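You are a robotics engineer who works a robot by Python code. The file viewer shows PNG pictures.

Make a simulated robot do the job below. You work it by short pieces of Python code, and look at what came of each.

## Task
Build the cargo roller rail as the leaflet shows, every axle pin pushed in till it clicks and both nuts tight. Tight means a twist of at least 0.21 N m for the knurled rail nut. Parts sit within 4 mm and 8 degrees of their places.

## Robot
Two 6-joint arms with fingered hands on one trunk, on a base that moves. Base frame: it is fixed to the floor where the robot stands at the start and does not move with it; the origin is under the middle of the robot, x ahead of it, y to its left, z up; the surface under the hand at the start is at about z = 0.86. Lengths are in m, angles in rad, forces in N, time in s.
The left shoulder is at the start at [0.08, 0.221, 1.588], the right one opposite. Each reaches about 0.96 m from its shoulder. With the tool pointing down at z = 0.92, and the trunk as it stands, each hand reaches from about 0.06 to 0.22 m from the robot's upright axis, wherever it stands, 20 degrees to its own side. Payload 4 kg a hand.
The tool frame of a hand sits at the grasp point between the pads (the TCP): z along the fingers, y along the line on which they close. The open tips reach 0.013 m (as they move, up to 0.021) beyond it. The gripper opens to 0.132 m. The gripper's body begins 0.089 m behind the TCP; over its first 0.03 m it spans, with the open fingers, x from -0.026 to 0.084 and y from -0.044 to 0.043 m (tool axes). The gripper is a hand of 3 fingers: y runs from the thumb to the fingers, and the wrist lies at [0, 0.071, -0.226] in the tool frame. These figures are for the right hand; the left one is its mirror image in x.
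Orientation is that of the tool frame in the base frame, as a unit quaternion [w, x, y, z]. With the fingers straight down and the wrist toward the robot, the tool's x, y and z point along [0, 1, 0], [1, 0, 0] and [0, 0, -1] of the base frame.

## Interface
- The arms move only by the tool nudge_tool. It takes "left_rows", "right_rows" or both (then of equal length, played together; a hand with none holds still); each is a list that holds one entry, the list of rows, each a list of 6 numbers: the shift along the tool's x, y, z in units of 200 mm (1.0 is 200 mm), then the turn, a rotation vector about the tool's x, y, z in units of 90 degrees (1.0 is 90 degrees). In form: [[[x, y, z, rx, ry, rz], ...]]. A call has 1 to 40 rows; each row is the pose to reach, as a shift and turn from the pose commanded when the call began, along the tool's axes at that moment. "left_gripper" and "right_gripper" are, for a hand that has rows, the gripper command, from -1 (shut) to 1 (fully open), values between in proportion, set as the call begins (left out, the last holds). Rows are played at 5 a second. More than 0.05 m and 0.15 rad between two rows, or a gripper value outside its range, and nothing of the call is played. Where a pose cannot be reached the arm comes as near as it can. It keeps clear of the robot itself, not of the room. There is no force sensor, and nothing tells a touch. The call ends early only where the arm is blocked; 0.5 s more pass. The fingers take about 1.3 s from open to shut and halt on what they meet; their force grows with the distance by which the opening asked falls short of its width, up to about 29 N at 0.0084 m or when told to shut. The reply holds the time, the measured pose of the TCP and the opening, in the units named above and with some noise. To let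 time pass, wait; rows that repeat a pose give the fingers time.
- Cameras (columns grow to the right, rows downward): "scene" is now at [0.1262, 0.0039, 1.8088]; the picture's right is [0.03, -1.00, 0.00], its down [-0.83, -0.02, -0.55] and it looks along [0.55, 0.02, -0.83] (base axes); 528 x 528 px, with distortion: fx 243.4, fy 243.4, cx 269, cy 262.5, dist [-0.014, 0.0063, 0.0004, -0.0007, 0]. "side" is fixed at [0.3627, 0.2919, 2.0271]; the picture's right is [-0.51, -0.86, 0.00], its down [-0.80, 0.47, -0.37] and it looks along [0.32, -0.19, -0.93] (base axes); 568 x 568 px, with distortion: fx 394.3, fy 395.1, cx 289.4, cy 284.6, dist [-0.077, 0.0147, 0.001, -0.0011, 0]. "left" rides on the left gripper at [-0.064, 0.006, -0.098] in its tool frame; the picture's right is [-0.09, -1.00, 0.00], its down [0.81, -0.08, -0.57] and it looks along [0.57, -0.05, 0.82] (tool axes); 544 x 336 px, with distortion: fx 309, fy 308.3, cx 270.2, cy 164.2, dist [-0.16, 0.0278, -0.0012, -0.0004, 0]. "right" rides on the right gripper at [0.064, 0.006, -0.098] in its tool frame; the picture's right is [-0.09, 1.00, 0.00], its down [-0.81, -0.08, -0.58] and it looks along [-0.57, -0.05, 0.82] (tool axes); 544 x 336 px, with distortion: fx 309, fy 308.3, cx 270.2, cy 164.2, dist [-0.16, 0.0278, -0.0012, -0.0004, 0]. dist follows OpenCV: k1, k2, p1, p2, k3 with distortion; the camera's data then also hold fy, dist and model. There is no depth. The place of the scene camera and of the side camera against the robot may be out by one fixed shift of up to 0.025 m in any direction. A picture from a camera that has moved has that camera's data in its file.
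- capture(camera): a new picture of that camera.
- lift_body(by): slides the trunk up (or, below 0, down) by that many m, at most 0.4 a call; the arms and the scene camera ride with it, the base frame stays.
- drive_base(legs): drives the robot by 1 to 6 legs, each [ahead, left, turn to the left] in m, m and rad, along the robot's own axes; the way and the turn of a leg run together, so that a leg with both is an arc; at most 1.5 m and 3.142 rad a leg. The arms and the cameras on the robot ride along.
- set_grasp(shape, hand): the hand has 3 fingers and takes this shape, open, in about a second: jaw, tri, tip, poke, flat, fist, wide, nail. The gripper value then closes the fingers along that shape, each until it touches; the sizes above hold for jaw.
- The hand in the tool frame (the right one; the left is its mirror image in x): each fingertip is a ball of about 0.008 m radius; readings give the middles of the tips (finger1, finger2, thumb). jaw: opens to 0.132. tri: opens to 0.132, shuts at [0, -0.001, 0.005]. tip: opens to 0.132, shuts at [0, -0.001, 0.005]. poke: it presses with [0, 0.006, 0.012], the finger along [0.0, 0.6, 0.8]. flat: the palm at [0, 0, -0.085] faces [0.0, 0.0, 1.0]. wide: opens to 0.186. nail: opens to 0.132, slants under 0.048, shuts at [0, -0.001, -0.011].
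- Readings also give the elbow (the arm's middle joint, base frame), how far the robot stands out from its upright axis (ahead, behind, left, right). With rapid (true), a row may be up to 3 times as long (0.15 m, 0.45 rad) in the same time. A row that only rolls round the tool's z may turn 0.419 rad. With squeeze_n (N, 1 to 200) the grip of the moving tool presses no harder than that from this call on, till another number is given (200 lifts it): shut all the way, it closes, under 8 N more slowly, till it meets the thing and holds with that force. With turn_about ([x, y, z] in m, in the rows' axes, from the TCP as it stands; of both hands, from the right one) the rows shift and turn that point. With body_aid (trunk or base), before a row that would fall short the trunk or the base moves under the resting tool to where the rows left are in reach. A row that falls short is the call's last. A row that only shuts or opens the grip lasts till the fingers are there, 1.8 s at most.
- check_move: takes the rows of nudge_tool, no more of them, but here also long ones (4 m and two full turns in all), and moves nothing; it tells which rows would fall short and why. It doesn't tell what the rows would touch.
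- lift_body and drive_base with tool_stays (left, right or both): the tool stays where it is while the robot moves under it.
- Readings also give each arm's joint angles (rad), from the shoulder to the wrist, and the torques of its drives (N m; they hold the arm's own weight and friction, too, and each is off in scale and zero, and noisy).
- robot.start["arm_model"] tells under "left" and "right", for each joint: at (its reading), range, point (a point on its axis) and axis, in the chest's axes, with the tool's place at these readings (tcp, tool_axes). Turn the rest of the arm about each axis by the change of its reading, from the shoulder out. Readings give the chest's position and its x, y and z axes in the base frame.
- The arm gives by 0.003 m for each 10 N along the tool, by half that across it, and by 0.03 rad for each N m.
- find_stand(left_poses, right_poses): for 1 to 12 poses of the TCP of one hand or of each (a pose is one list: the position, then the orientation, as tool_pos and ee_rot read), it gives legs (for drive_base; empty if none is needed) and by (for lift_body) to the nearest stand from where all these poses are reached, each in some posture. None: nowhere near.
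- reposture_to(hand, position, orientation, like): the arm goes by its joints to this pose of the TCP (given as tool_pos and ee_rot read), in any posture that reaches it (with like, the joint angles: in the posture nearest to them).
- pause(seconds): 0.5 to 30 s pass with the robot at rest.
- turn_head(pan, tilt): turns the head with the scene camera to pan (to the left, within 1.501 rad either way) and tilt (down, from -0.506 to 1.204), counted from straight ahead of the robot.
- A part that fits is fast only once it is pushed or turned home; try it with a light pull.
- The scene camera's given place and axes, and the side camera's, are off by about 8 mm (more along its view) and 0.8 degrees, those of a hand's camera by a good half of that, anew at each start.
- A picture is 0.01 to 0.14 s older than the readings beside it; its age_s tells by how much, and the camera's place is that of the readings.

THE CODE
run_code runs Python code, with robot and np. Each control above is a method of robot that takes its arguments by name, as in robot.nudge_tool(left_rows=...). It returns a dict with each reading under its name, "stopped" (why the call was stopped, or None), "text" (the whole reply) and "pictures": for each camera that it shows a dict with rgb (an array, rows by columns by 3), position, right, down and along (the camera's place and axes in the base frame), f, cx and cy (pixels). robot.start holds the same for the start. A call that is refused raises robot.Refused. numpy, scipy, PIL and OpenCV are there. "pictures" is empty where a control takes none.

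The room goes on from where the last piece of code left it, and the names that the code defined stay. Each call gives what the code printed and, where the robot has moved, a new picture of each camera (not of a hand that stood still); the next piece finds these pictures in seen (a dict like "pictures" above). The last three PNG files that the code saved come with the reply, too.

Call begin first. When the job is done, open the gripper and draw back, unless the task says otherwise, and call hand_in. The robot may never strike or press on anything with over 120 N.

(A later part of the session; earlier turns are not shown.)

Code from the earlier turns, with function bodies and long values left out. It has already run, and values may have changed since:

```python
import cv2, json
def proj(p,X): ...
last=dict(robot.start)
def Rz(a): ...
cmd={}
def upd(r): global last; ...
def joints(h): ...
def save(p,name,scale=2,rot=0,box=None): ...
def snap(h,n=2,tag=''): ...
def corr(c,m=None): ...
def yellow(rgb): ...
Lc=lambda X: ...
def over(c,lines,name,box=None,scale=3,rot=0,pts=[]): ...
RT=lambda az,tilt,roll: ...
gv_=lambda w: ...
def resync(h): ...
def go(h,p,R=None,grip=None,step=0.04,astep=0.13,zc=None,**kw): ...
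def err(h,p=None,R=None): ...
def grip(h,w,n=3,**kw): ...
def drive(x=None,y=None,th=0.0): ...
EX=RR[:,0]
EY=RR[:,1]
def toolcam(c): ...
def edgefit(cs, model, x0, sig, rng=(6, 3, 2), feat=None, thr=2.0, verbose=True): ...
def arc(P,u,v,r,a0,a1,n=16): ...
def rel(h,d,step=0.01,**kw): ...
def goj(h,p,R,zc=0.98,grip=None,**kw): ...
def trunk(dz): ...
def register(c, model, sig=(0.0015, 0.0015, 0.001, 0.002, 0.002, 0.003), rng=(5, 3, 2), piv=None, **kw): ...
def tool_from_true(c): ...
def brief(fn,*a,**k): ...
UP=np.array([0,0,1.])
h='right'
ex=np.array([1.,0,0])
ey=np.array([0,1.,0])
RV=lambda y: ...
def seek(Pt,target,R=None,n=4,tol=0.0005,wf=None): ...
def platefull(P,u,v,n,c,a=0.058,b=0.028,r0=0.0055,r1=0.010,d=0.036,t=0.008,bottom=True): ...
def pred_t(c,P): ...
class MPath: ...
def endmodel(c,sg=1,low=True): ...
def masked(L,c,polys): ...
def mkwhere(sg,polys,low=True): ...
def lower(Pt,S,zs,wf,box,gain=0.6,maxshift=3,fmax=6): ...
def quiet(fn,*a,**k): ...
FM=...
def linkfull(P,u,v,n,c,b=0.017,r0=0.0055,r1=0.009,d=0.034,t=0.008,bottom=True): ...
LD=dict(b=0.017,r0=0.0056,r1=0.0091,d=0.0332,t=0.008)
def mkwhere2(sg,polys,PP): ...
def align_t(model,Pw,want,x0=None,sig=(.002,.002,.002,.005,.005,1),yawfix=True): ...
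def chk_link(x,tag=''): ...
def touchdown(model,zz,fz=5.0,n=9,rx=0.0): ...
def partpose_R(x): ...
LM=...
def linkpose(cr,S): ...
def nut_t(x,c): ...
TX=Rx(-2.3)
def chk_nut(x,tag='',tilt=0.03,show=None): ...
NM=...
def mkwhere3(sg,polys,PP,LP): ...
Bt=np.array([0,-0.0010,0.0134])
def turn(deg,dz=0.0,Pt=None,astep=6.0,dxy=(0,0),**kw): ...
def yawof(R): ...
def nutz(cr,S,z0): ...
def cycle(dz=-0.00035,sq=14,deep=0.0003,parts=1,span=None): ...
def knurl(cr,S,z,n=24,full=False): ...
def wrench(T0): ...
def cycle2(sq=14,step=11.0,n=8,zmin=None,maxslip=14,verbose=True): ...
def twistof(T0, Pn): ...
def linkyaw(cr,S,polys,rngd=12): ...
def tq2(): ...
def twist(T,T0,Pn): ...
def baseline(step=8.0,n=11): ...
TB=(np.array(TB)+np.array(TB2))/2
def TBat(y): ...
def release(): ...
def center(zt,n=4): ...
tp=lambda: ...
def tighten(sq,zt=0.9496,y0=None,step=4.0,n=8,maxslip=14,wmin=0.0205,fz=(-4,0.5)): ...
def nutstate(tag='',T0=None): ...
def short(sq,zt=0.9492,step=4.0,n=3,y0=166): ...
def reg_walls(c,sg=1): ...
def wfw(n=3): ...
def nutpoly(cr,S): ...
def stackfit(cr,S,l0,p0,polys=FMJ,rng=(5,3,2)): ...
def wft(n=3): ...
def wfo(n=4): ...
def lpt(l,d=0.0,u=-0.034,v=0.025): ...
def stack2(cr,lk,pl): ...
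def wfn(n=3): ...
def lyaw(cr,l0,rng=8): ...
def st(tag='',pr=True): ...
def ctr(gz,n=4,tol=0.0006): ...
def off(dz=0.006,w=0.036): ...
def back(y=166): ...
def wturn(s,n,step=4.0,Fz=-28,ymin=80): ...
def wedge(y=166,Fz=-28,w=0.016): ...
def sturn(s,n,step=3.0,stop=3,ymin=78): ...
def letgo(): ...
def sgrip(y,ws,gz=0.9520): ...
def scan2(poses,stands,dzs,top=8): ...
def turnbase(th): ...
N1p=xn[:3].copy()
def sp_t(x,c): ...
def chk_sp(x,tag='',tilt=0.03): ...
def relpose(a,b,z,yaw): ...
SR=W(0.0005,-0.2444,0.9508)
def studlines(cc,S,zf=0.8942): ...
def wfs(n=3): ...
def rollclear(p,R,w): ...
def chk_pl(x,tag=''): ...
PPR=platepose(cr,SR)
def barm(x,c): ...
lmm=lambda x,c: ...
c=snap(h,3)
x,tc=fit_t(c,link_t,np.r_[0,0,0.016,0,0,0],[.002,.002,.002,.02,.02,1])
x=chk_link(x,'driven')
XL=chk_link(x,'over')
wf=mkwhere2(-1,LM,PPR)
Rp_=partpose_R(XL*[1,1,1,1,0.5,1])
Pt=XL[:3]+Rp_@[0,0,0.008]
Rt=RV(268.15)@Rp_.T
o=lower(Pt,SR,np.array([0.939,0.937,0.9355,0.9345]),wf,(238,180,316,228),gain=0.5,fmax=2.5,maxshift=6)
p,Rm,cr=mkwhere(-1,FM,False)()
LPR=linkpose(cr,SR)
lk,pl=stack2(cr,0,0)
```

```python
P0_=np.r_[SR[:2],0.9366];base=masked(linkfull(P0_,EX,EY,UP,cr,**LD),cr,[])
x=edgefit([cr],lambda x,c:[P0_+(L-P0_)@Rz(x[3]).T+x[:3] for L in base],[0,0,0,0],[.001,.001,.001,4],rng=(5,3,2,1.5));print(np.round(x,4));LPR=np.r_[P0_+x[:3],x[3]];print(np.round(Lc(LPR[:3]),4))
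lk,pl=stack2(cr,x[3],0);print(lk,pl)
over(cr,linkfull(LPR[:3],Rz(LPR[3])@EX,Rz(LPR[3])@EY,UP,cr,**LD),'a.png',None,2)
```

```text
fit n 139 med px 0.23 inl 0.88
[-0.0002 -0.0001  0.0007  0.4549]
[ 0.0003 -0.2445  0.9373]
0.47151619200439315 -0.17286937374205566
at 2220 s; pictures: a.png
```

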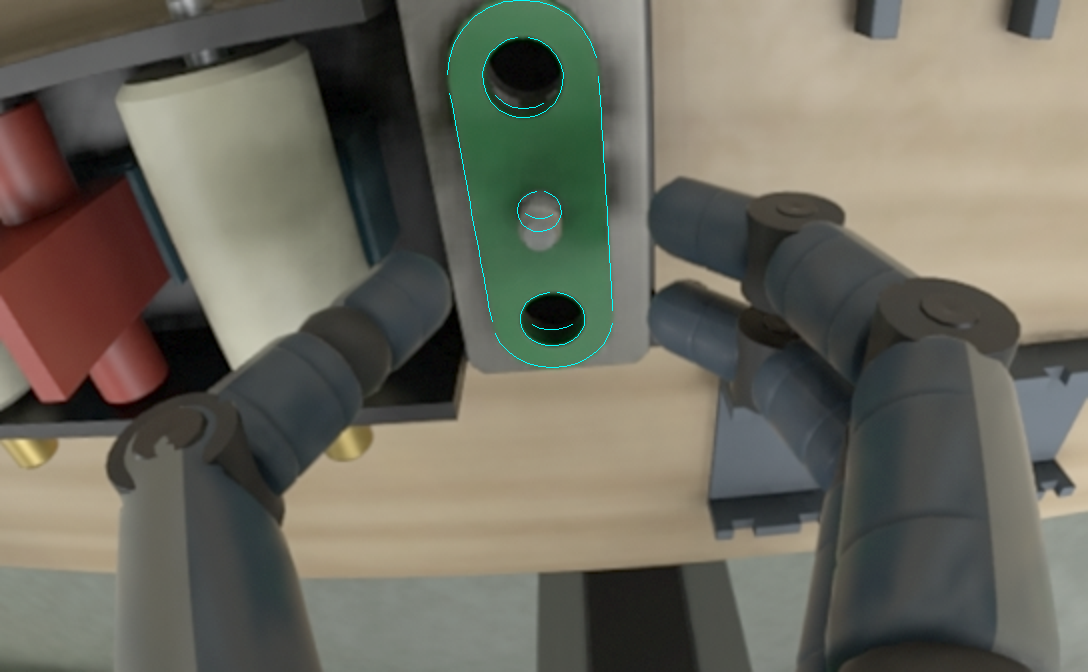

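```python
scan2([(np.r_[N1p[:2],0.874],RV(135)),(np.r_[N1p[:2],1.0],RV(135))],[(0.25,0.27,40)],[-0.12,-0.09,-0.06])
rel(h,[0,0,0.10],step=0.03);drive(0.10,0.24)
goj(h,[0.72,0.12,1.17],RT(0,30,-90),zc=1.03);goj(h,[0.72,0.04,1.16],RT(5,35,100),zc=1.05);print(np.round(joints(h),2))
turnbase(40);drive(0.25,0.27);trunk(-0.09);resync(h);print(np.round(cmd[h][0],3))
```

```text
(0.58, 0.25, 0.27, 40, -0.12, 'elbow z 1.16', [0.56, 0.51, 0.0, 1.0, -0.61, -1.12, -2.06])
(0.57, 0.25, 0.27, 40, -0.09, 'elbow z 1.19', [0.56, 0.53, 0.0, 0.87, -0.64, -1.04, -1.99])
(0.39, 0.25, 0.27, 40, -0.06, 'elbow z 1.21', [0.56, 0.58, 0.0, 0.69, -0.69, -0.94, -1.89])

drive None [0.0934, 0.2391, -0.006] [0.1019, 0.2345, 1.5578]
[-0.2   0.14  0.    1.98 -0.76 -1.47 -1.59]
turn None [0.0952, 0.2378, 0.706]
drive None [0.2574, 0.2676, 0.711] [0.2552, 0.2699, 1.5572]
lift None [0.2577, 0.2714, 1.4986]
[0.856 0.523 1.1  ]
at 2241 s; pictures: scene, right, left, side
```

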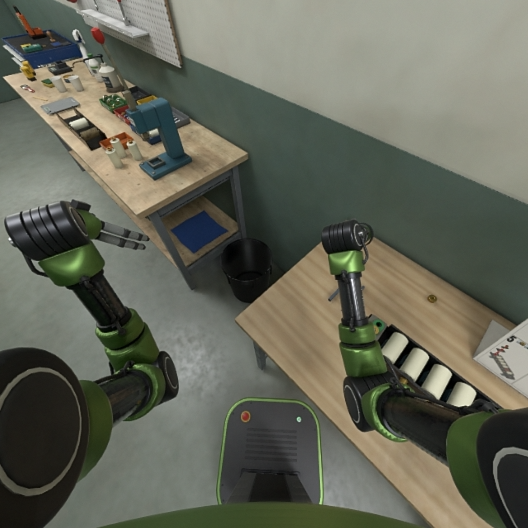

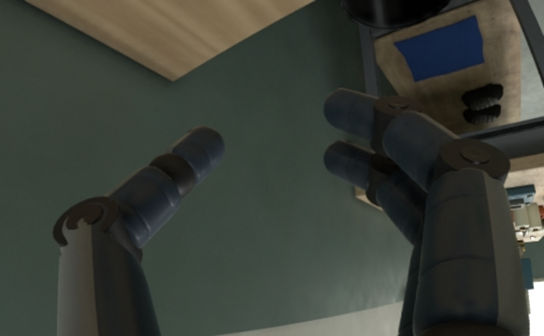

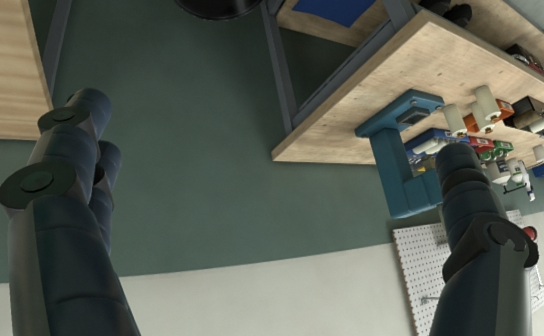

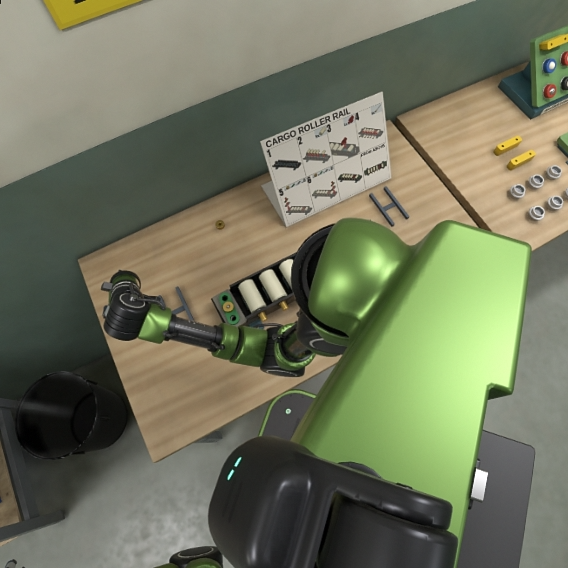

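```python
R=RV(135)@TX;rx=np.radians(2.3)
goj(h,[1.0,0.20,1.02],RV(135),zc=1.0);go(h,np.r_[N1p[:2],0.925],R,grip=gv_(0.044),squeeze_n=200,zc=0.91)
upd(robot.pause(seconds=0.6));c=snap(h,3)
x=align_t(nut_t,N1p,[0,-0.0005-0.025*np.sin(rx),0.025],x0=np.r_[pred_t(c,N1p),rx,0,0],sig=(.002,.002,.001,.005,.005,1),yawfix=False)
x=align_t(nut_t,N1p,[0,-0.0005,0.007],x0=np.r_[0,-0.0015,0.025,rx,0,0],sig=(.002,.002,.001,.005,.005,1),yawfix=False)
x,T0=touchdown(nut_t,0.007,fz=4.5,n=11,rx=rx)
c=snap(h,2);tc=toolcam(c);over(tc,nut_t(x,tc),'a.png',(150,60,400,220),4)
```

```text
Traceback (most recent call last):
  File "code244", line 3, in <module>
    goj(h,[1.0,0.20,1.02],RV(135),zc=1.0);go(h,np.r_[N1p[:2],0.925],R,grip=gv_(0.044),squeeze_n=200,zc=0.91)
                                          ~~^^^^^^^^^^^^^^^^^^^^^^^^^^^^^^^^^^^^^^^^^^^^^^^^^^^^^^^^^^^^^^^^
  File "code23", line 11, in go
    if c[0]<zc or c[1]<0.02: raise Exception('clearance %s'%(c,))
                             ^^^^^^^^^^^^^^^^^^^^^^^^^^^^^^^^^^^^
Exception: clearance (np.float64(0.909), 9)
at 2243 s; pictures: scene, right, side
```

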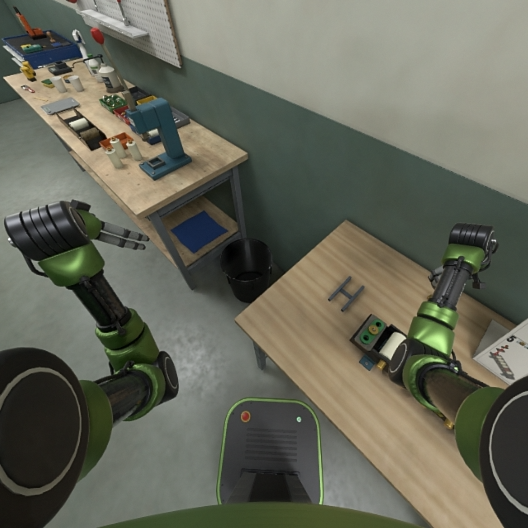

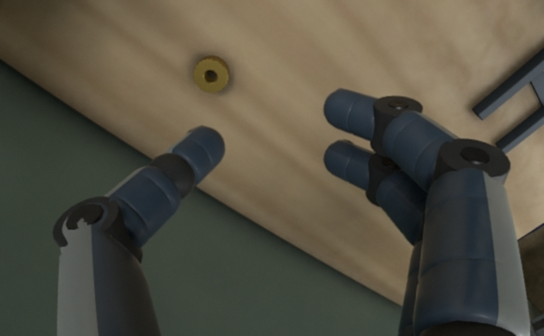

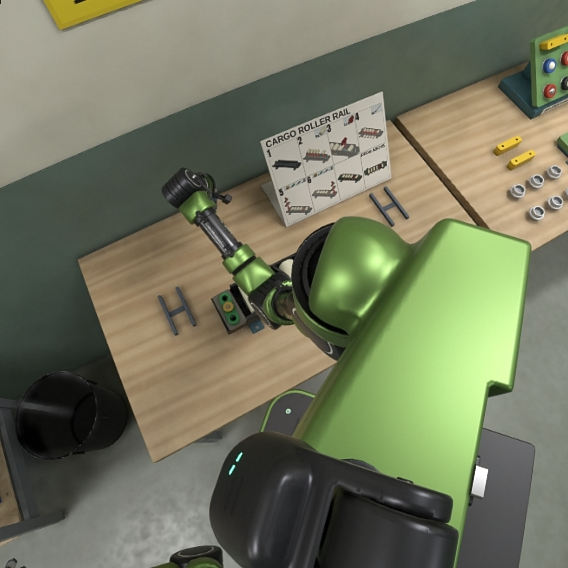

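```python
go(h,np.r_[N1p[:2],0.925],R,grip=gv_(0.044),squeeze_n=200,zc=0.90)
upd(robot.pause(seconds=0.6));c=snap(h,3)
x=align_t(nut_t,N1p,[0,-0.0005-0.025*np.sin(rx),0.025],x0=np.r_[pred_t(c,N1p),rx,0,0],sig=(.002,.002,.001,.005,.005,1),yawfix=False)
x=align_t(nut_t,N1p,[0,-0.0005,0.007],x0=np.r_[0,-0.0015,0.025,rx,0,0],sig=(.002,.002,.001,.005,.005,1),yawfix=False)
x,T0=touchdown(nut_t,0.007,fz=4.5,n=11,rx=rx)
c=snap(h,2);tc=toolcam(c);over(tc,nut_t(x,tc),'a.png',(150,60,400,220),4)
```

```text
fit n 67 med px 0.48 inl 0.70
[ 0.0019 -0.0037  0.048   0.0396 -0.0023  0.    ]
fit n 66 med px 0.47 inl 0.71
[-0.0005 -0.0011  0.0263  0.0429 -0.0223  0.    ]
[-0.0001 -0.0005  0.008   0.0438 -0.0227  0.    ] [0. 0. 0.] [0.0051 0.0054 0.0042] z 0.8836
[-0.0004 -0.0005  0.0083  0.1007  0.0005  0.    ] [ 0.8 -0.  -0.8] [0.0051 0.0054 0.0042] z 0.8817
[-0.0002 -0.0007  0.0071  0.0901  0.0003  0.    ] [ 0.6 -0.2 -0.4] [0.0051 0.0054 0.0042] z 0.8815
[-0.0002 -0.0004  0.0061  0.0805  0.0003  0.    ] [ 0.6 -0.  -0.9] [0.0051 0.0054 0.0042] z 0.8788
[-0.0002 -0.0008  0.0051  0.0991 -0.0001  0.    ] [ 0.9 -0.1 -1.3] [0.0051 0.0054 0.0042] z 0.8786
[-0.0003 -0.0009  0.0043  0.0969 -0.0001  0.    ] [ 0.6 -0.  -0.1] [0.0051 0.0054 0.0042] z 0.8777
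[-0.     -0.0005  0.0035  0.0903 -0.0014  0.    ] [ 0.5  0.3 -1.2] [0.0051 0.0054 0.0042] z 0.8761
[ 0.0002 -0.001   0.003   0.0977  0.0002  0.    ] [ 0.6  0.9 -1.9] [0.0051 0.0054 0.0042] z 0.8770
[ 0.0009 -0.001   0.0015  0.0418 -0.0125  0.    ] [ 0.9  0.6 -3.2] [0.0051 0.0054 0.0034] z 0.8746
[ 0.0007 -0.0003  0.0021  0.0819  0.0002  0.    ] [ 0.3  1.8 -4.8] [0.0051 0.0054 0.0037] z 0.8768
at 2254 s; pictures: scene, right, side, a.png
```

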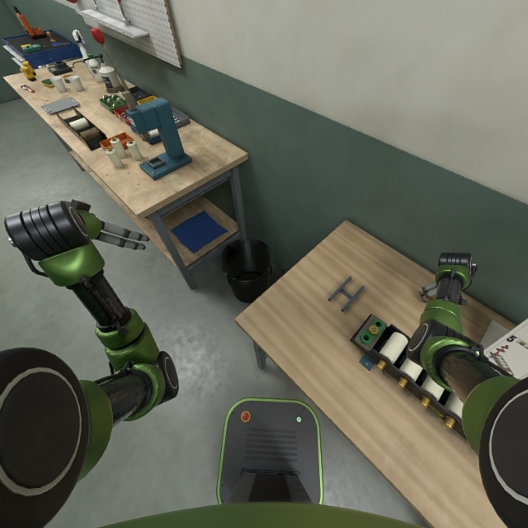

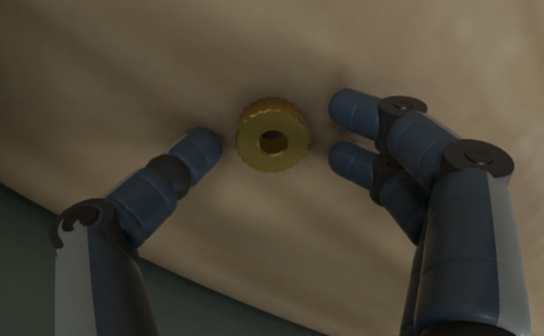

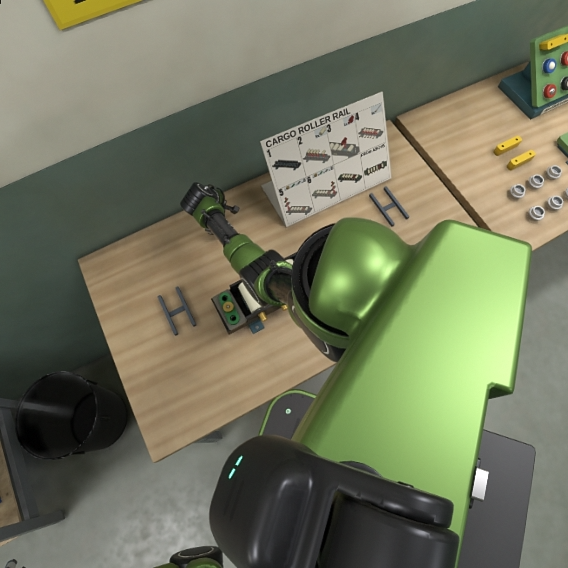

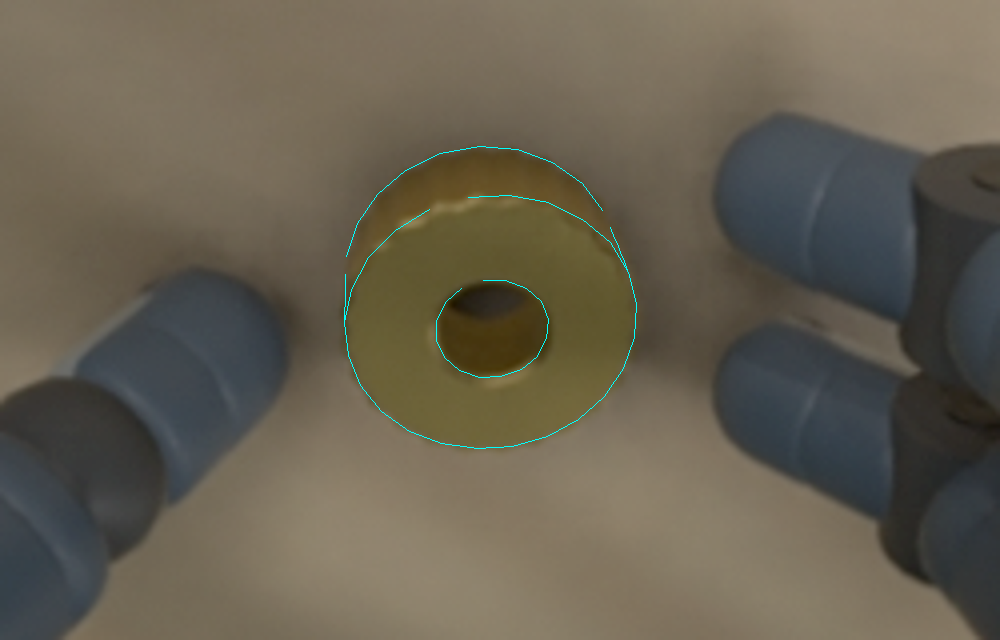

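```python
x=np.array([0.0007,-0.0005,0.0015,0.04,0,0])
grip(h,0.0,6,squeeze_n=6);x=chk_nut(x,'6N')
grip(h,0.0,3,squeeze_n=14);x=chk_nut(x,'14N')
rel(h,[0,0,0.008],step=0.003);x=chk_nut(x,'up')
for k in range(2):
    rel(h,[-0.01,0,0.0],step=0.01);rel(h,[0.01,0,0.0],step=0.01);upd(robot.pause(seconds=3));x=chk_nut(x,'test',show='a.png')
```

```text
6N [ 0.0009 -0.      0.0025  0.0784 -0.0138] [[11.6, 18.5, 4.8], [-11.6, 16.2, 4.9], [0.0, -22.0, 4.0]] 0.0234
14N [0.001  0.0005 0.0022 0.0751 0.0018] [[11.6, 18.5, 4.8], [-12.5, 15.9, 5.6], [0.6, -20.6, 4.1]] 0.0227
up [ 0.0013  0.0007  0.0018  0.0795 -0.0347] [[12.4, 17.6, 6.1], [-11.6, 16.0, 3.7], [-0.1, -21.3, 3.6]] 0.0227
test [ 0.0011 -0.0001  0.002   0.0607 -0.0393] [[12.1, 16.7, 5.5], [-11.6, 16.0, 3.7], [-0.6, -21.4, 4.2]] 0.0228
test [ 0.0012 -0.0002  0.0016  0.0237 -0.0433] [[12.1, 16.7, 5.5], [-11.6, 16.0, 3.7], [-0.6, -21.4, 4.2]] 0.0228
at 2267 s; pictures: scene, right, side, a.png
```

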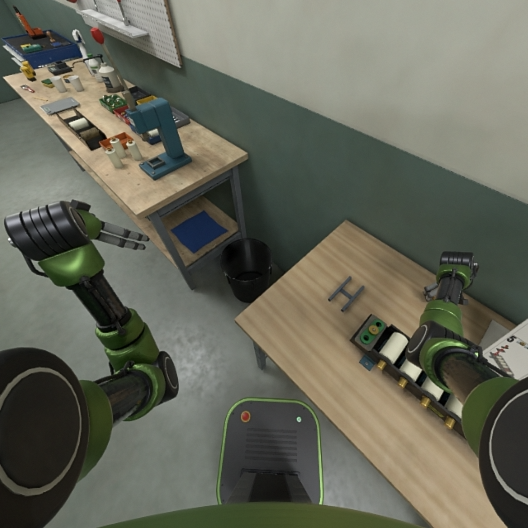

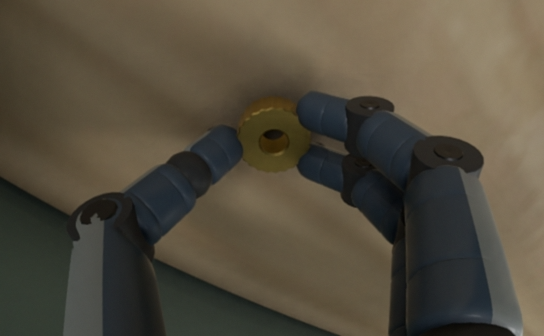

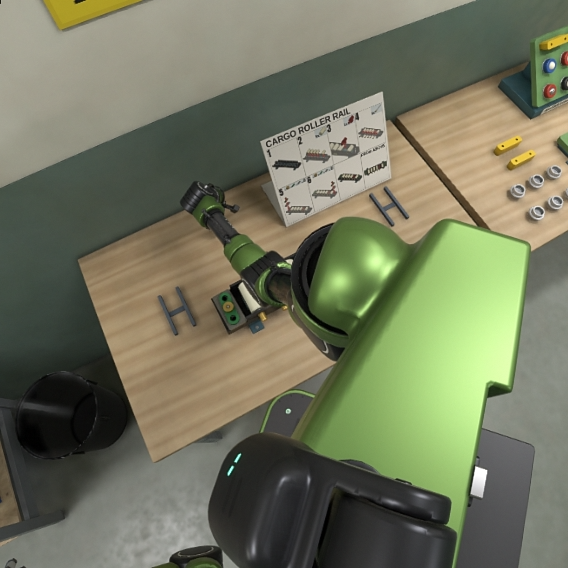

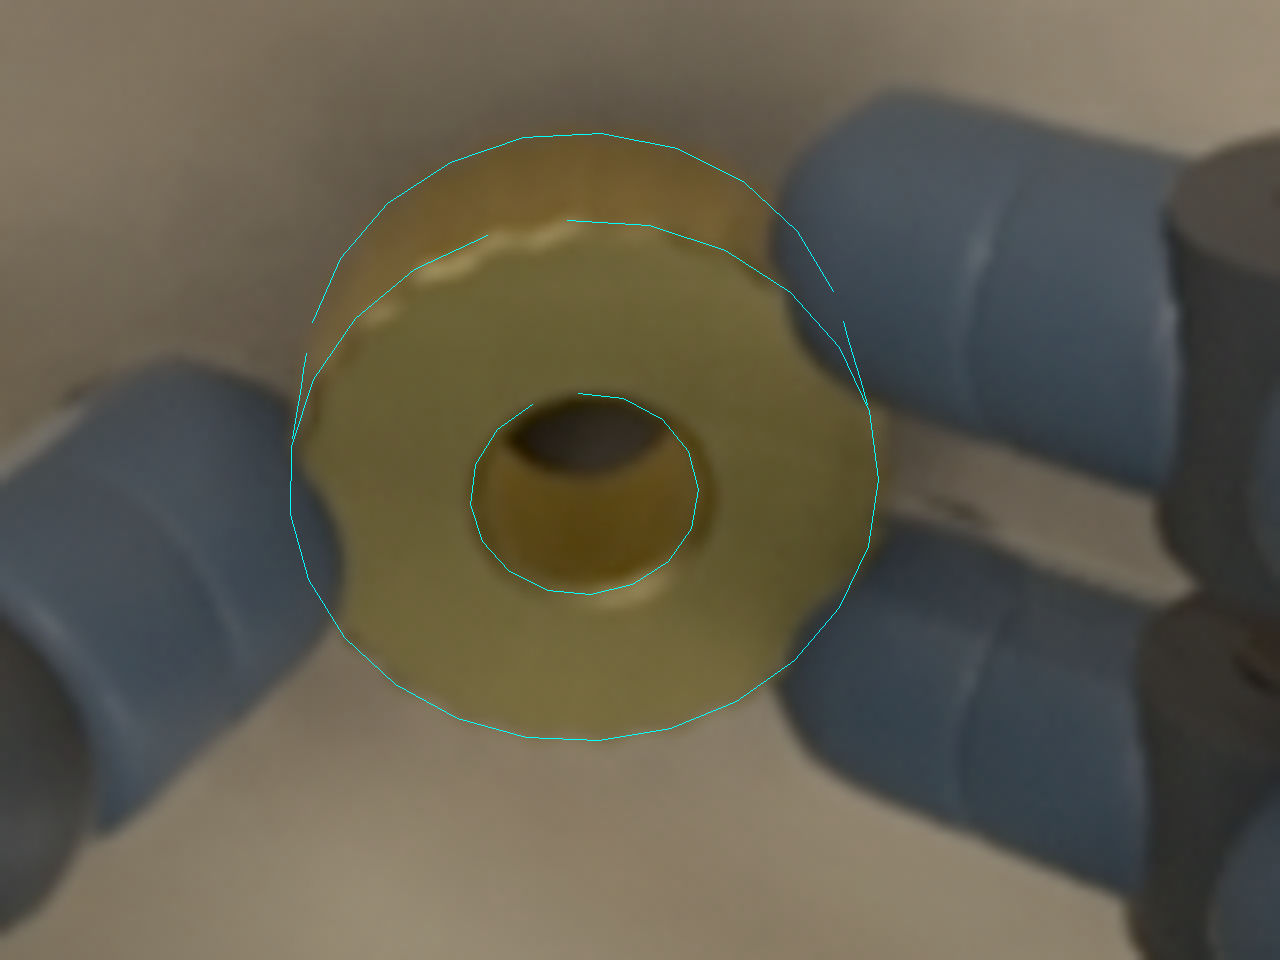

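```python
XN=x.copy()
rel(h,[0,0,0.08],step=0.015);trunk(-0.03);resync(h);print(cmd[h][0]);x=chk_nut(XN,'high')
go(h,[0.92,0.30,1.035],RV(135)@TX,step=0.025,zc=0.995)
drive(0.13,0.24);x=chk_nut(x,'back');print(cmd[h][0])
b=last['robot x, y, heading'];r=upd(robot.drive_base(legs=[[0.0,0.0,float(-0.033-b[2])]],tool_stays='right'));print(r['stopped'],r['robot x, y, heading']);upd(robot.pause(seconds=0.5));resync('right');resync('left')
x=chk_nut(x,'turned')
go(h,[0.74,0.12,1.035],RV(135)@TX,step=0.025,zc=0.995)
drive(SR[0]-0.607,SR[1]+0.118);x=chk_nut(x,'driven');err(h)
```

```text
lift None [0.2576, 0.2692, 1.5558]
[1.0477 0.1768 1.02  ]
high [ 0.0012 -0.0002  0.0011  0.018  -0.002 ] [[12.1, 16.7, 5.5], [-11.6, 16.0, 3.7], [-0.6, -21.4, 4.2]] 0.0228
drive None [0.1286, 0.2376, 0.714] [0.1339, 0.2432, 1.5569]
back [ 0.0013 -0.0003  0.0014  0.0111 -0.0441] [[12.1, 16.7, 5.5], [-11.6, 16.0, 3.7], [-0.6, -21.4, 4.2]] 0.0227
[0.7926 0.2725 1.034 ]
None [0.1285, 0.2403, -0.045]
turned [ 0.0011 -0.0004  0.0019  0.0204 -0.017 ] [[12.1, 16.7, 5.5], [-11.3, 16.0, 5.2], [-0.6, -21.4, 4.2]] 0.0221
drive None [0.1245, -0.0832, -0.038] [0.1277, -0.0815, 1.5563]
driven [0.0013 0.0001 0.0018 0.0805 0.0028] [[12.1, 16.7, 5.5], [-12.1, 15.7, 3.7], [-0.6, -21.4, 4.2]] 0.0221
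right at [ 0.7389 -0.2027  1.0348] err mm [0. 0. 0.] deg [0. 0. 0.] w 0.0221 q [-0.34  0.38  0.    1.42 -0.58 -1.46 -2.1 ]
at 2288 s; pictures: scene, right, left, side
```

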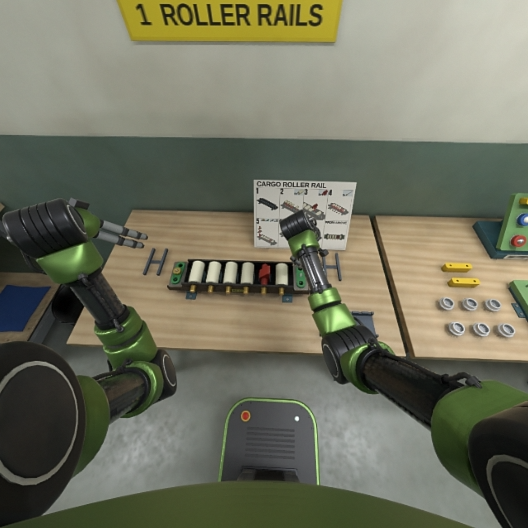

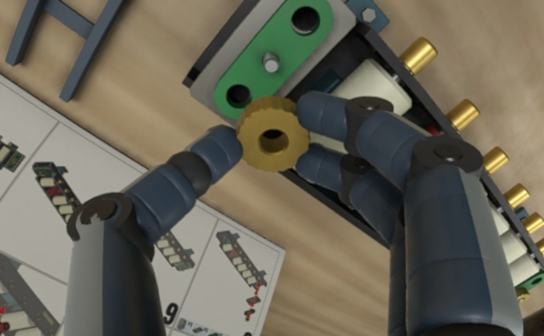

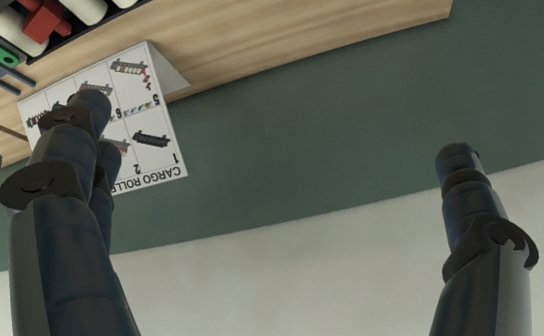

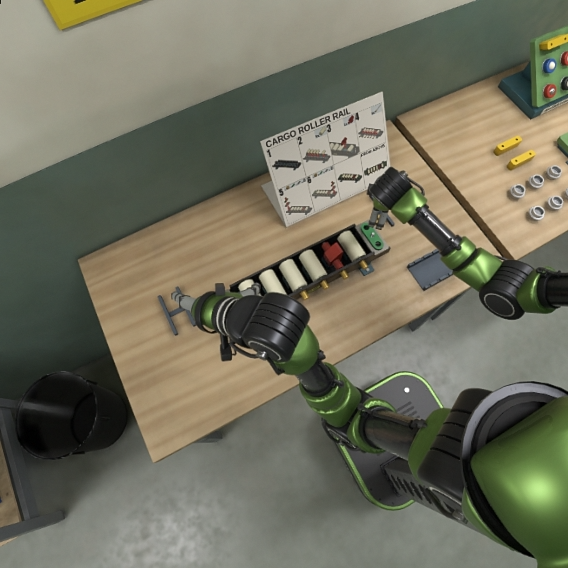

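```python
SS=SR.copy();SG=-1
go(h,np.r_[SR[:2],1.01],RV(166)@TX,step=0.02,astep=0.1);go(h,np.r_[SR[:2],0.985],step=0.01)
upd(robot.pause(seconds=0.6));c=snap(h,4);tc=toolcam(c)
x=np.array([0.0012,0,0.0016,0.04,0,0])
for i in range(2):
    base=None
    x=edgefit([tc],nut_t,x,[.002,.002,.0007,.03,.03,1],rng=(3,2,1.5),feat=yellow);print(np.round(x,4))
XN=x.copy();over(tc,nut_t(x,tc),'a.png',(200,80,360,200),8)
LPR2=LPR.copy();wf=mkwhere3(-1,NM,PPR,LPR2);p,Rm,cr=wf(3)
over(cr,wf.mdl(cr)+wf.lmdl(cr)+[arc(SR,ex,ey,0.0039,0,345,24)],'b.png',None,2)
```

```text
fit n 56 med px 0.19 inl 0.79
[ 0.0013 -0.0001  0.0015  0.0461 -0.0081  0.    ]
fit n 56 med px 0.23 inl 0.80
[ 0.0013 -0.0001  0.0016  0.046  -0.0077  0.    ]
 reg mm [ 0.2 -0.9 -0.9] deg [ 0.42 -0.    0.34]
at 2291 s; pictures: scene, right, side, a.png, b.png
```

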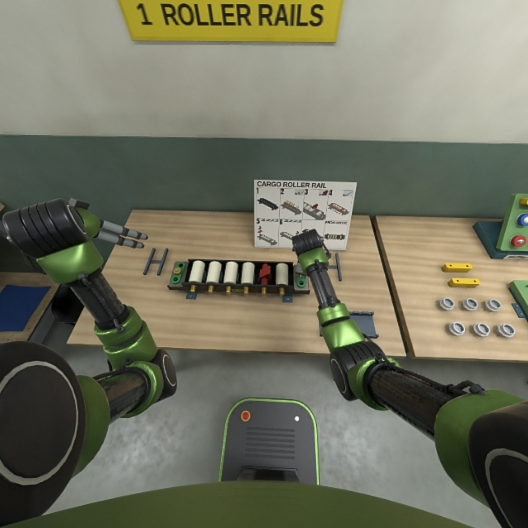

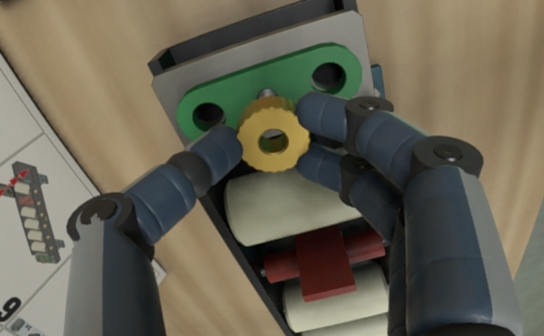

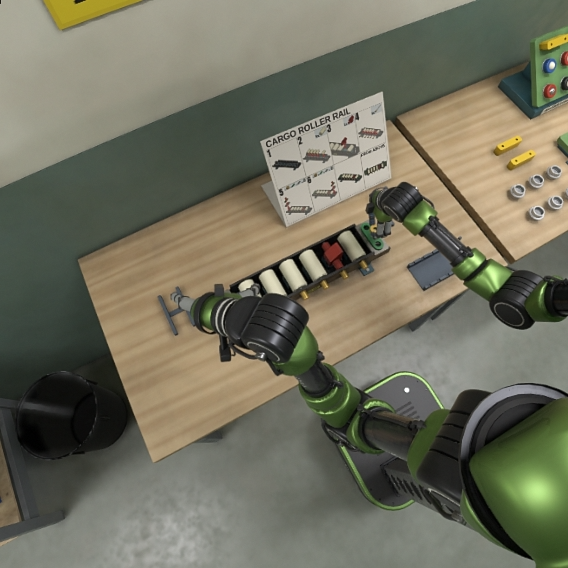

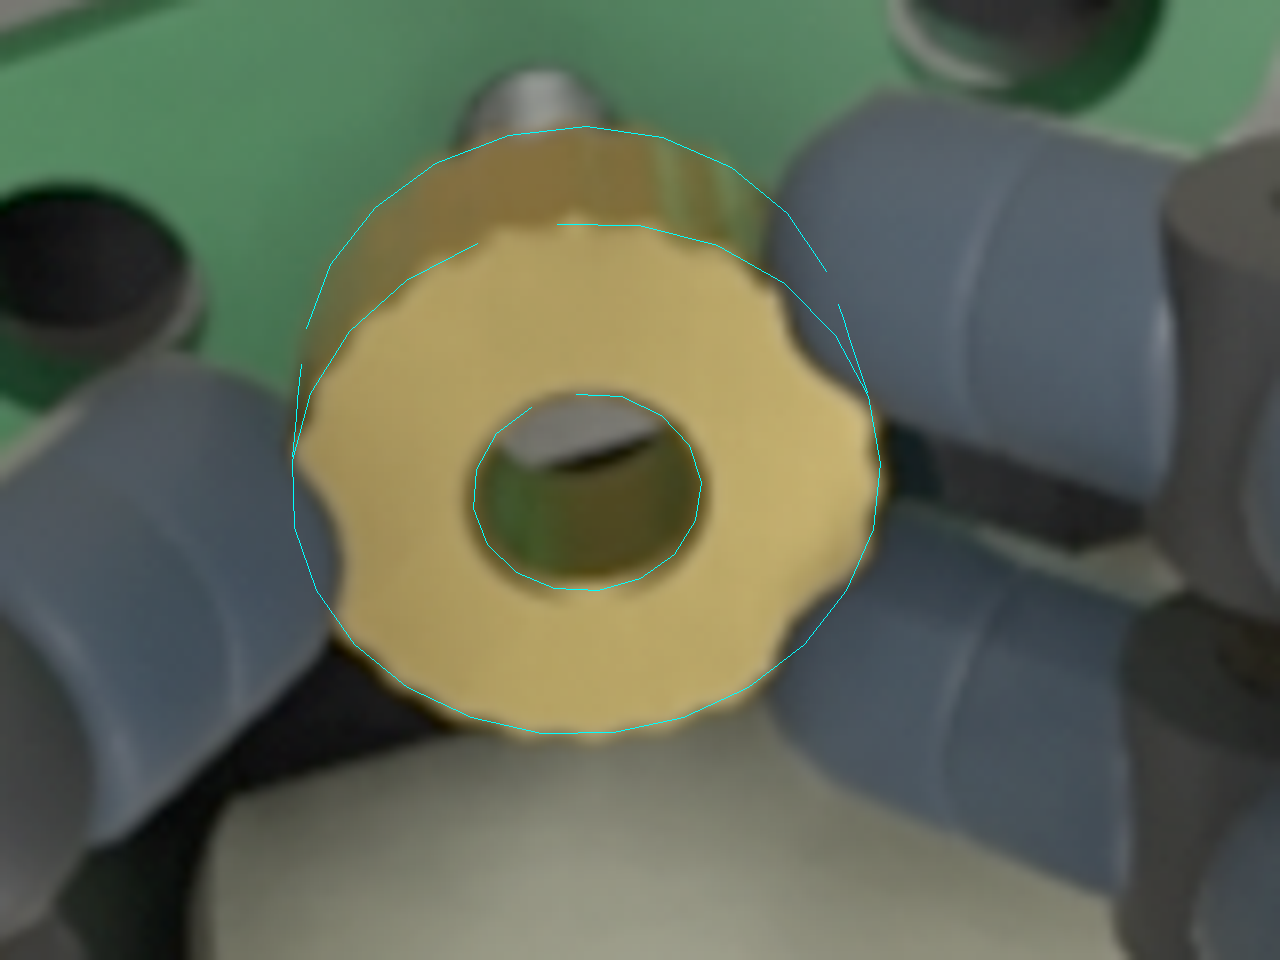

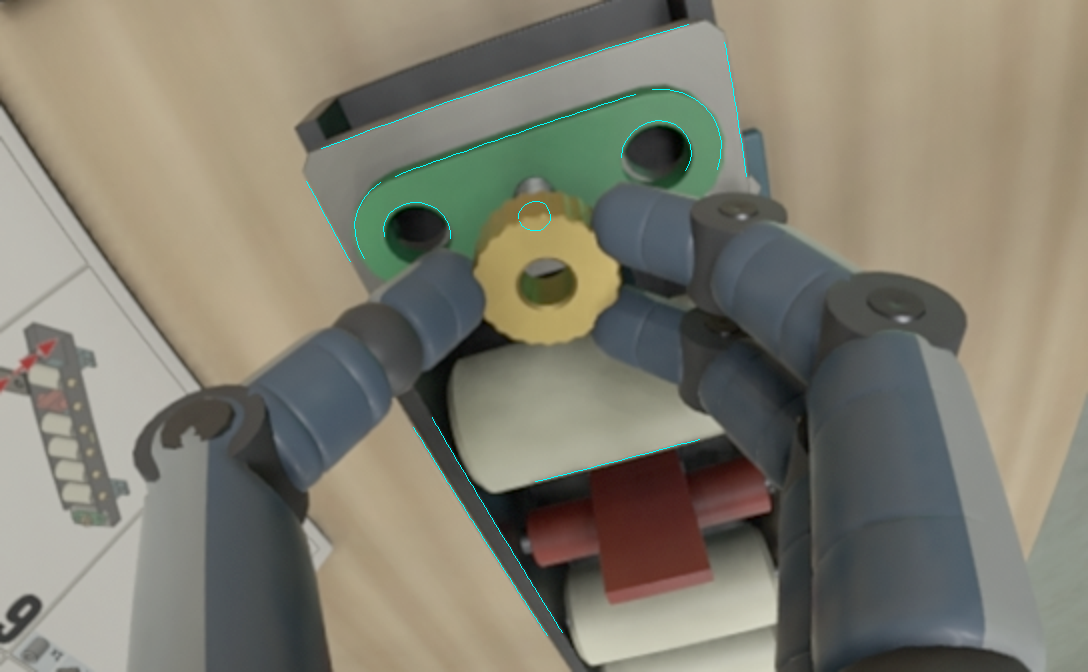

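```python
BtL=Bt.copy();Bn=XN[:3]+0.012*np.array([XN[4],-XN[3],1]);print(Bn)
def wfR(n=3):
    c=snap('right',n)
    def mdl(cc):
        L=endmodel(cc,-1,False)+platefull(PPR[:3],Rz(PPR[3])@EX,Rz(PPR[3])@EY,UP,cc,bottom=False)[3:]+linkfull(np.r_[LPR[:2],0.937],Rz(LPR[3])@EX,Rz(LPR[3])@EY,UP,cc,bottom=False,**LD)[1:]
        return masked(L,cc,NM)
    cr=register(corr(c),mdl,sig=(.0015,.0015,.0007,.001,.001,.002),rng=(4,2,2),verbose=False);p,R=tool_from_true(cr);return p,R,cr
rel(h,[0,0,-0.010],step=0.005)
p,Rm,cr=seek(Bn,SR+[0,0,0.008],RV(166)@TX,wf=wfR)
o=lower(Bn,SR,SR[2]+np.array([0.004,0.002,0.0,-0.0015,-0.003,-0.0045,-0.006,-0.007,-0.008,-0.009]),wfR,(246,112,292,166),gain=0.6,fmax=3,maxshift=4)
save(o[-1],'a.png',4,box=(150,60,400,220))
```

```text
[ 0.0012 -0.0006  0.0136]
 reg mm [0.7 0.1 0.3] deg [ 0.01 -0.    0.01]
 seek err mm [ 1.7  0.3 -1.2] deg [-0.05 -0.09 -0.14]
 reg mm [ 0.3  0.7 -0.2] deg [-0.01 -0.01 -0.04]
 seek err mm [ 0.6  0.6 -1.3] deg [-0.03 -0.   -0.12]
 reg mm [ 0.2 -0.1  0. ] deg [ 0.01 -0.02  0.04]
 seek err mm [-0.3  0.4  0.5] deg [-0.06 -0.03  0.35]
want z 0.9548 is 0.9555 off [ 0.3 -0.1] shift [-0.01 -0.01] F [ 0.7  0.1 -1.1] w 0.0221
want z 0.9528 is 0.9542 off [0.1 0.1] shift [-0.01 -0.02] F [ 0.4  0.1 -0.4] w 0.0221
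want z 0.9508 is 0.9525 off [0.4 0.3] shift [-0.01 -0.01] F [ 0.5 -0.1 -0.4] w 0.0221
want z 0.9493 is 0.9511 off [-0.3 -0.2] shift [-0.01  0.01] F [ 0.7 -0.3 -0.6] w 0.0221
want z 0.9478 is 0.9490 off [ 0. -0.] shift [-0.03  0.03] F [ 0.6  0.  -0.7] w 0.0221
want z 0.9463 is 0.9480 off [ 0.1 -0.5] shift [-0.03  0.04] F [ 0.2 -0.1  0.1] w 0.0221
want z 0.9448 is 0.9466 off [-0.2 -0.1] shift [0.01 0.12] F [-0.5  0.3  0.3] w 0.0221
want z 0.9438 is 0.9447 off [-0.3 -0.2] shift [0.07 0.25] F [ 1.8  1.1 -1.1] w 0.0221
want z 0.9428 is 0.9447 off [-0.2 -0.2] shift [0.3  0.19] F [1.9 1.3 0.1] w 0.022
want z 0.9418 is 0.9445 off [-0.1 -0.2] shift [0.64 0.3 ] F [ 4.   2.  -3.9] w 0.0219
halt
at 2301 s; pictures: scene, right, side, a.png
```

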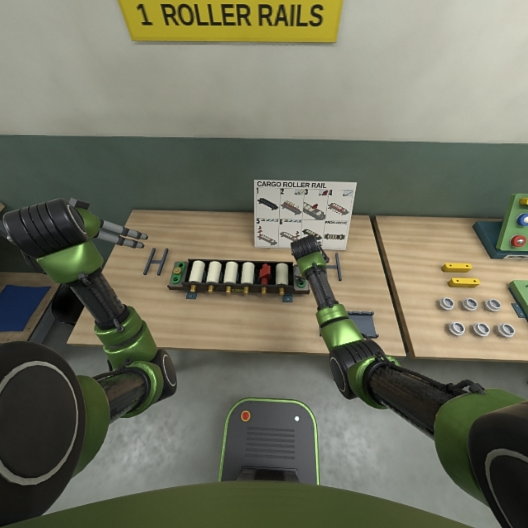

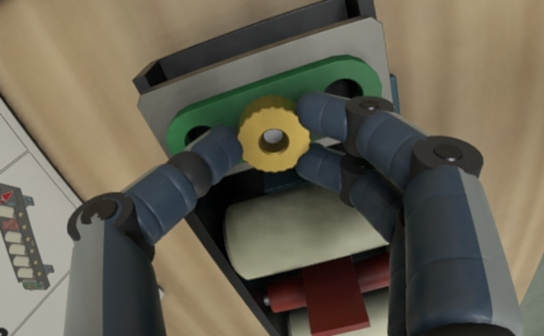

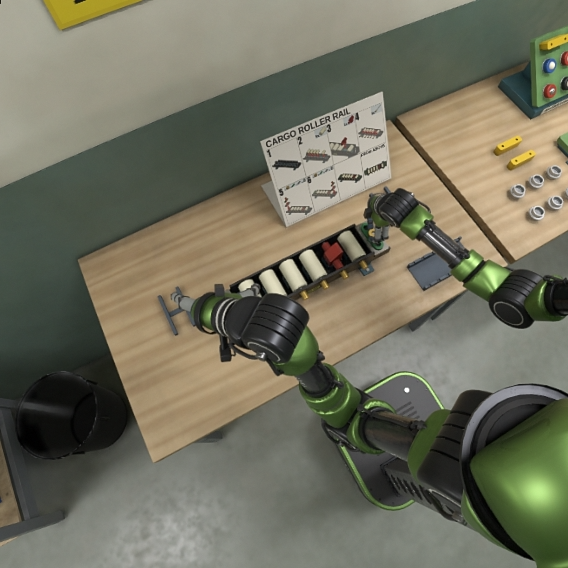

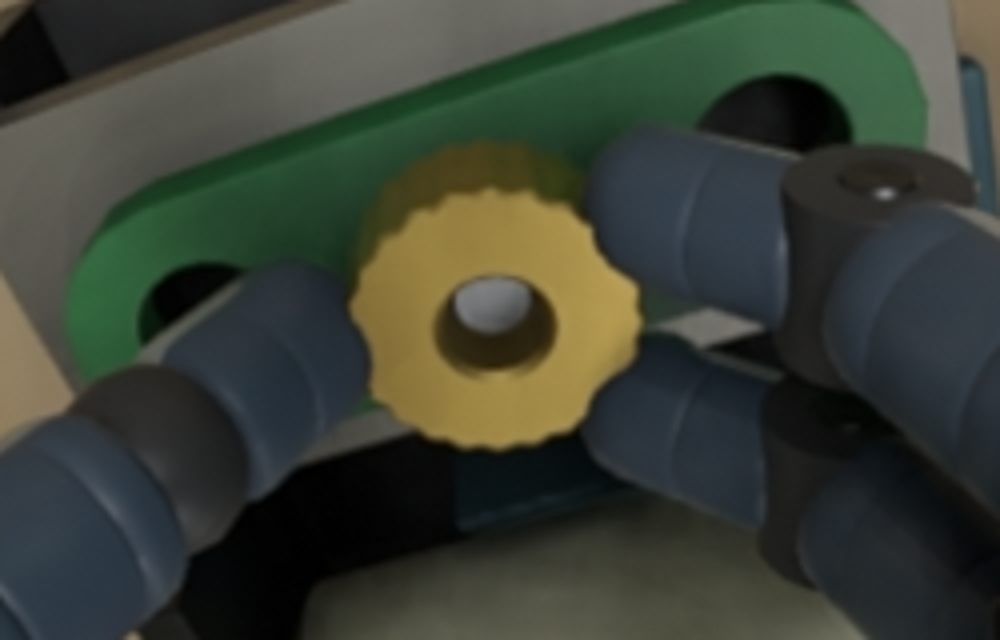

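```python
rel(h,[-0.0005,-0.0003,0])
for k in range(2):
    turn(-44,dz=-0.0002,Pt=Bn);p,Rm,cr=quiet(wfR);print(np.round((p+Rm@Bn-SR)*1000,1),last['right_grip_width'],tp())
save(cr,'a.png',4,box=(150,60,400,220))
grip(h,0.0,1,squeeze_n=4);grip(h,0.038,3,squeeze_n=200);rel(h,[0,0,0.004],step=0.004)
back(166);upd(robot.pause(seconds=0.5));p,Rm,cr=quiet(wfR);z=nutz(cr,SS,0.9562);print(z,knurl(cr,SS,z),np.round((p+Rm@Bt-SR)*1000,1),lyaw(cr,0.5))
save(cr,'b.png',4,box=(150,60,400,220))
```

```text
[ 0.5  0.6 -7.5] 0.022 [[16.7, 5.5], [14.7, 4.5], [-21.4, 4.2]]
[-0.2 -0.1 -7.7] 0.0222 [[16.7, 5.5], [14.7, 4.5], [-21.4, 4.2]]
0.9560792317872727 (np.float64(14.481735267915143), np.float64(2601.403056019995)) [ 0.1 -0.2 -4.2] 0.0
at 2313 s; pictures: scene, right, side, a.png, b.png
```

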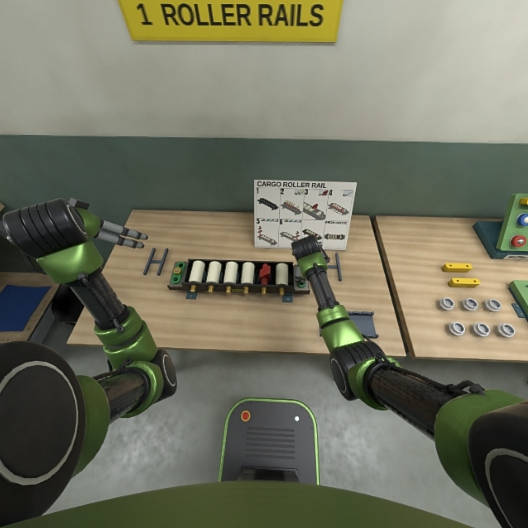

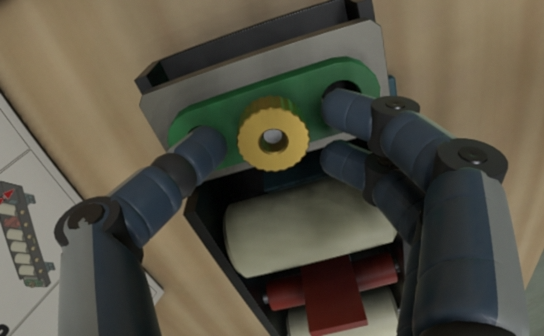

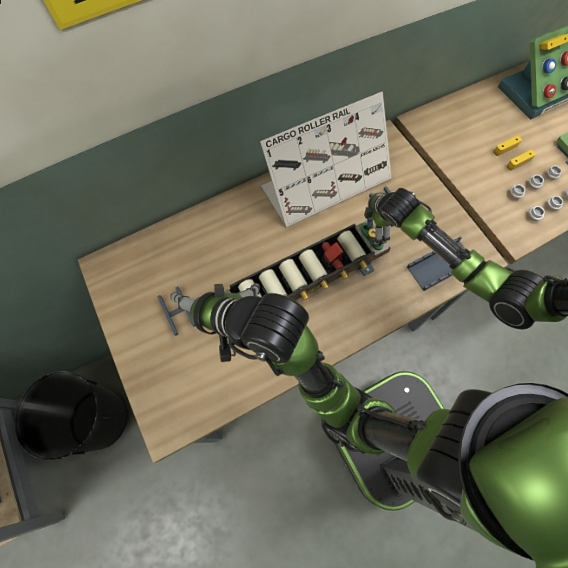

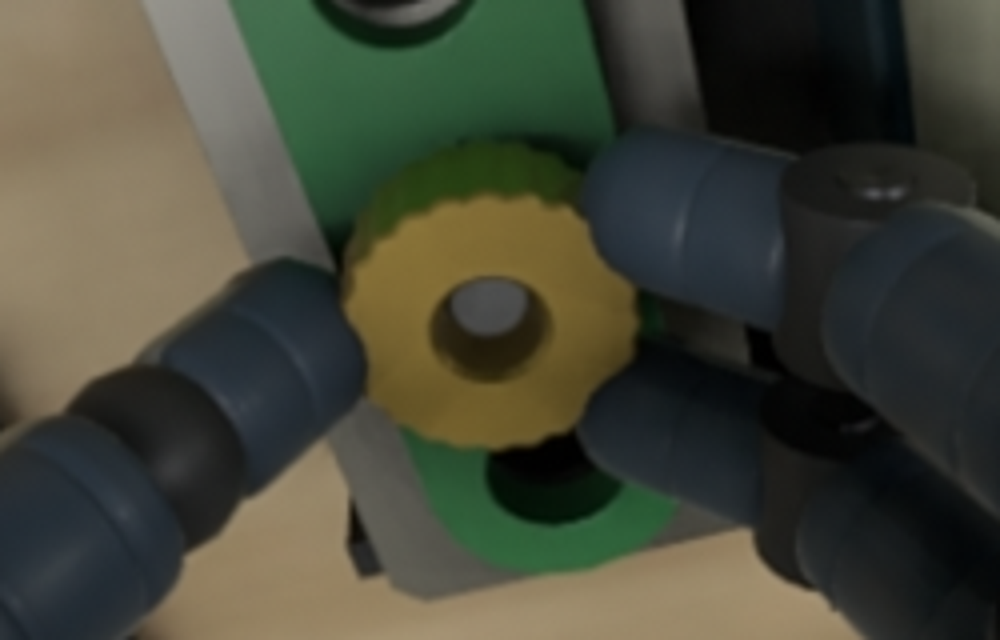

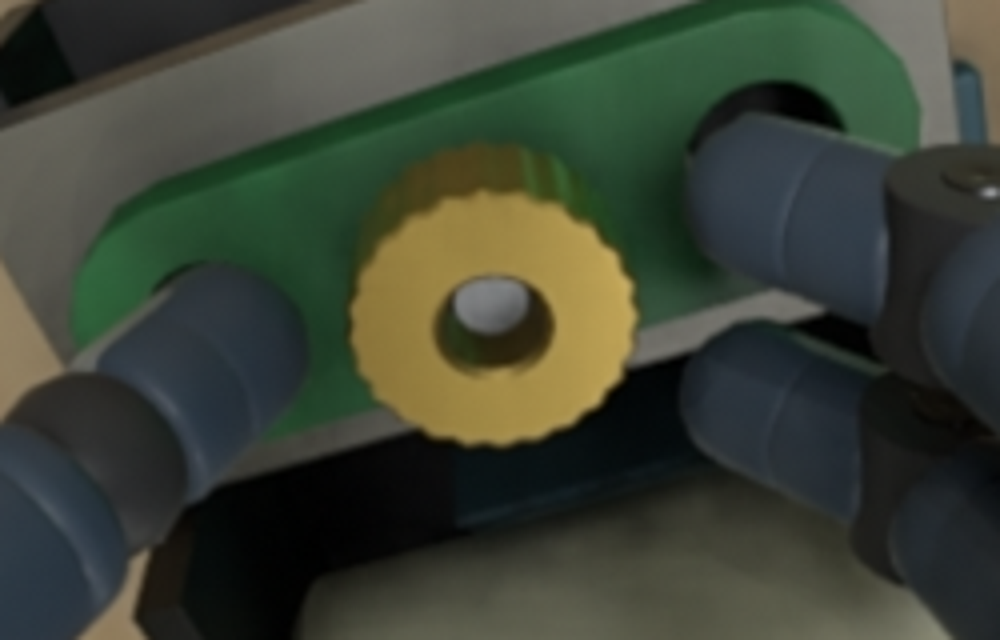

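```python
TBL=TB.copy()
NZ=[0.9561];LK=[0.3];PL=[-0.15]
def wfn(n=3):
    c=snap('right',n)
    def mdl(cc):
        P=FM+[nutpoly2(cc)]
        L=masked(endmodel(cc,SG,False)+platefull(PPR[:3],Rz(PL[0])@EX,Rz(PL[0])@EY,UP,cc,bottom=False)[3:]+linkfull(np.r_[LPR[:2],0.937],Rz(LK[0])@EX,Rz(LK[0])@EY,UP,cc,bottom=False,**LD)[1:],cc,P+NM)
        return L
    cr=quiet(register,corr(c),mdl,sig=(.0015,.0015,.0007,.001,.001,.002),rng=(4,2,2),verbose=False);p,R=tool_from_true(cr);return p,R,cr
def nutpoly2(cr):
    pts=np.vstack([proj(cr,arc(np.r_[SS[:2],z],ex,ey,0.0168,0,345,24)) for z in(NZ[0]-0.0125,NZ[0])]).astype(np.float32);return MPath(cv2.convexHull(pts)[:,0])
rel(h,[0,0,0.002]);TB=np.array(baseline());print(TB.shape,yawof(cmd[h][1]))
s=st('base');print(nutz(s['cr'],SS,NZ[0]))
```

```text
(12, 6) 165.99999999999997
base yaw 165.8 gz 0.9596 off [-0.2 -0.8] r [30.5 28.8 27.4] z [ 1.   0.7 -1.3] a [191. 143. 344.] w 0.0374 F [ 0.2 -0.1 -0.3] tw 0.03 ph 14.4(24) lk 0.3
0.956069460062887
at 2335 s; pictures: scene, side
```

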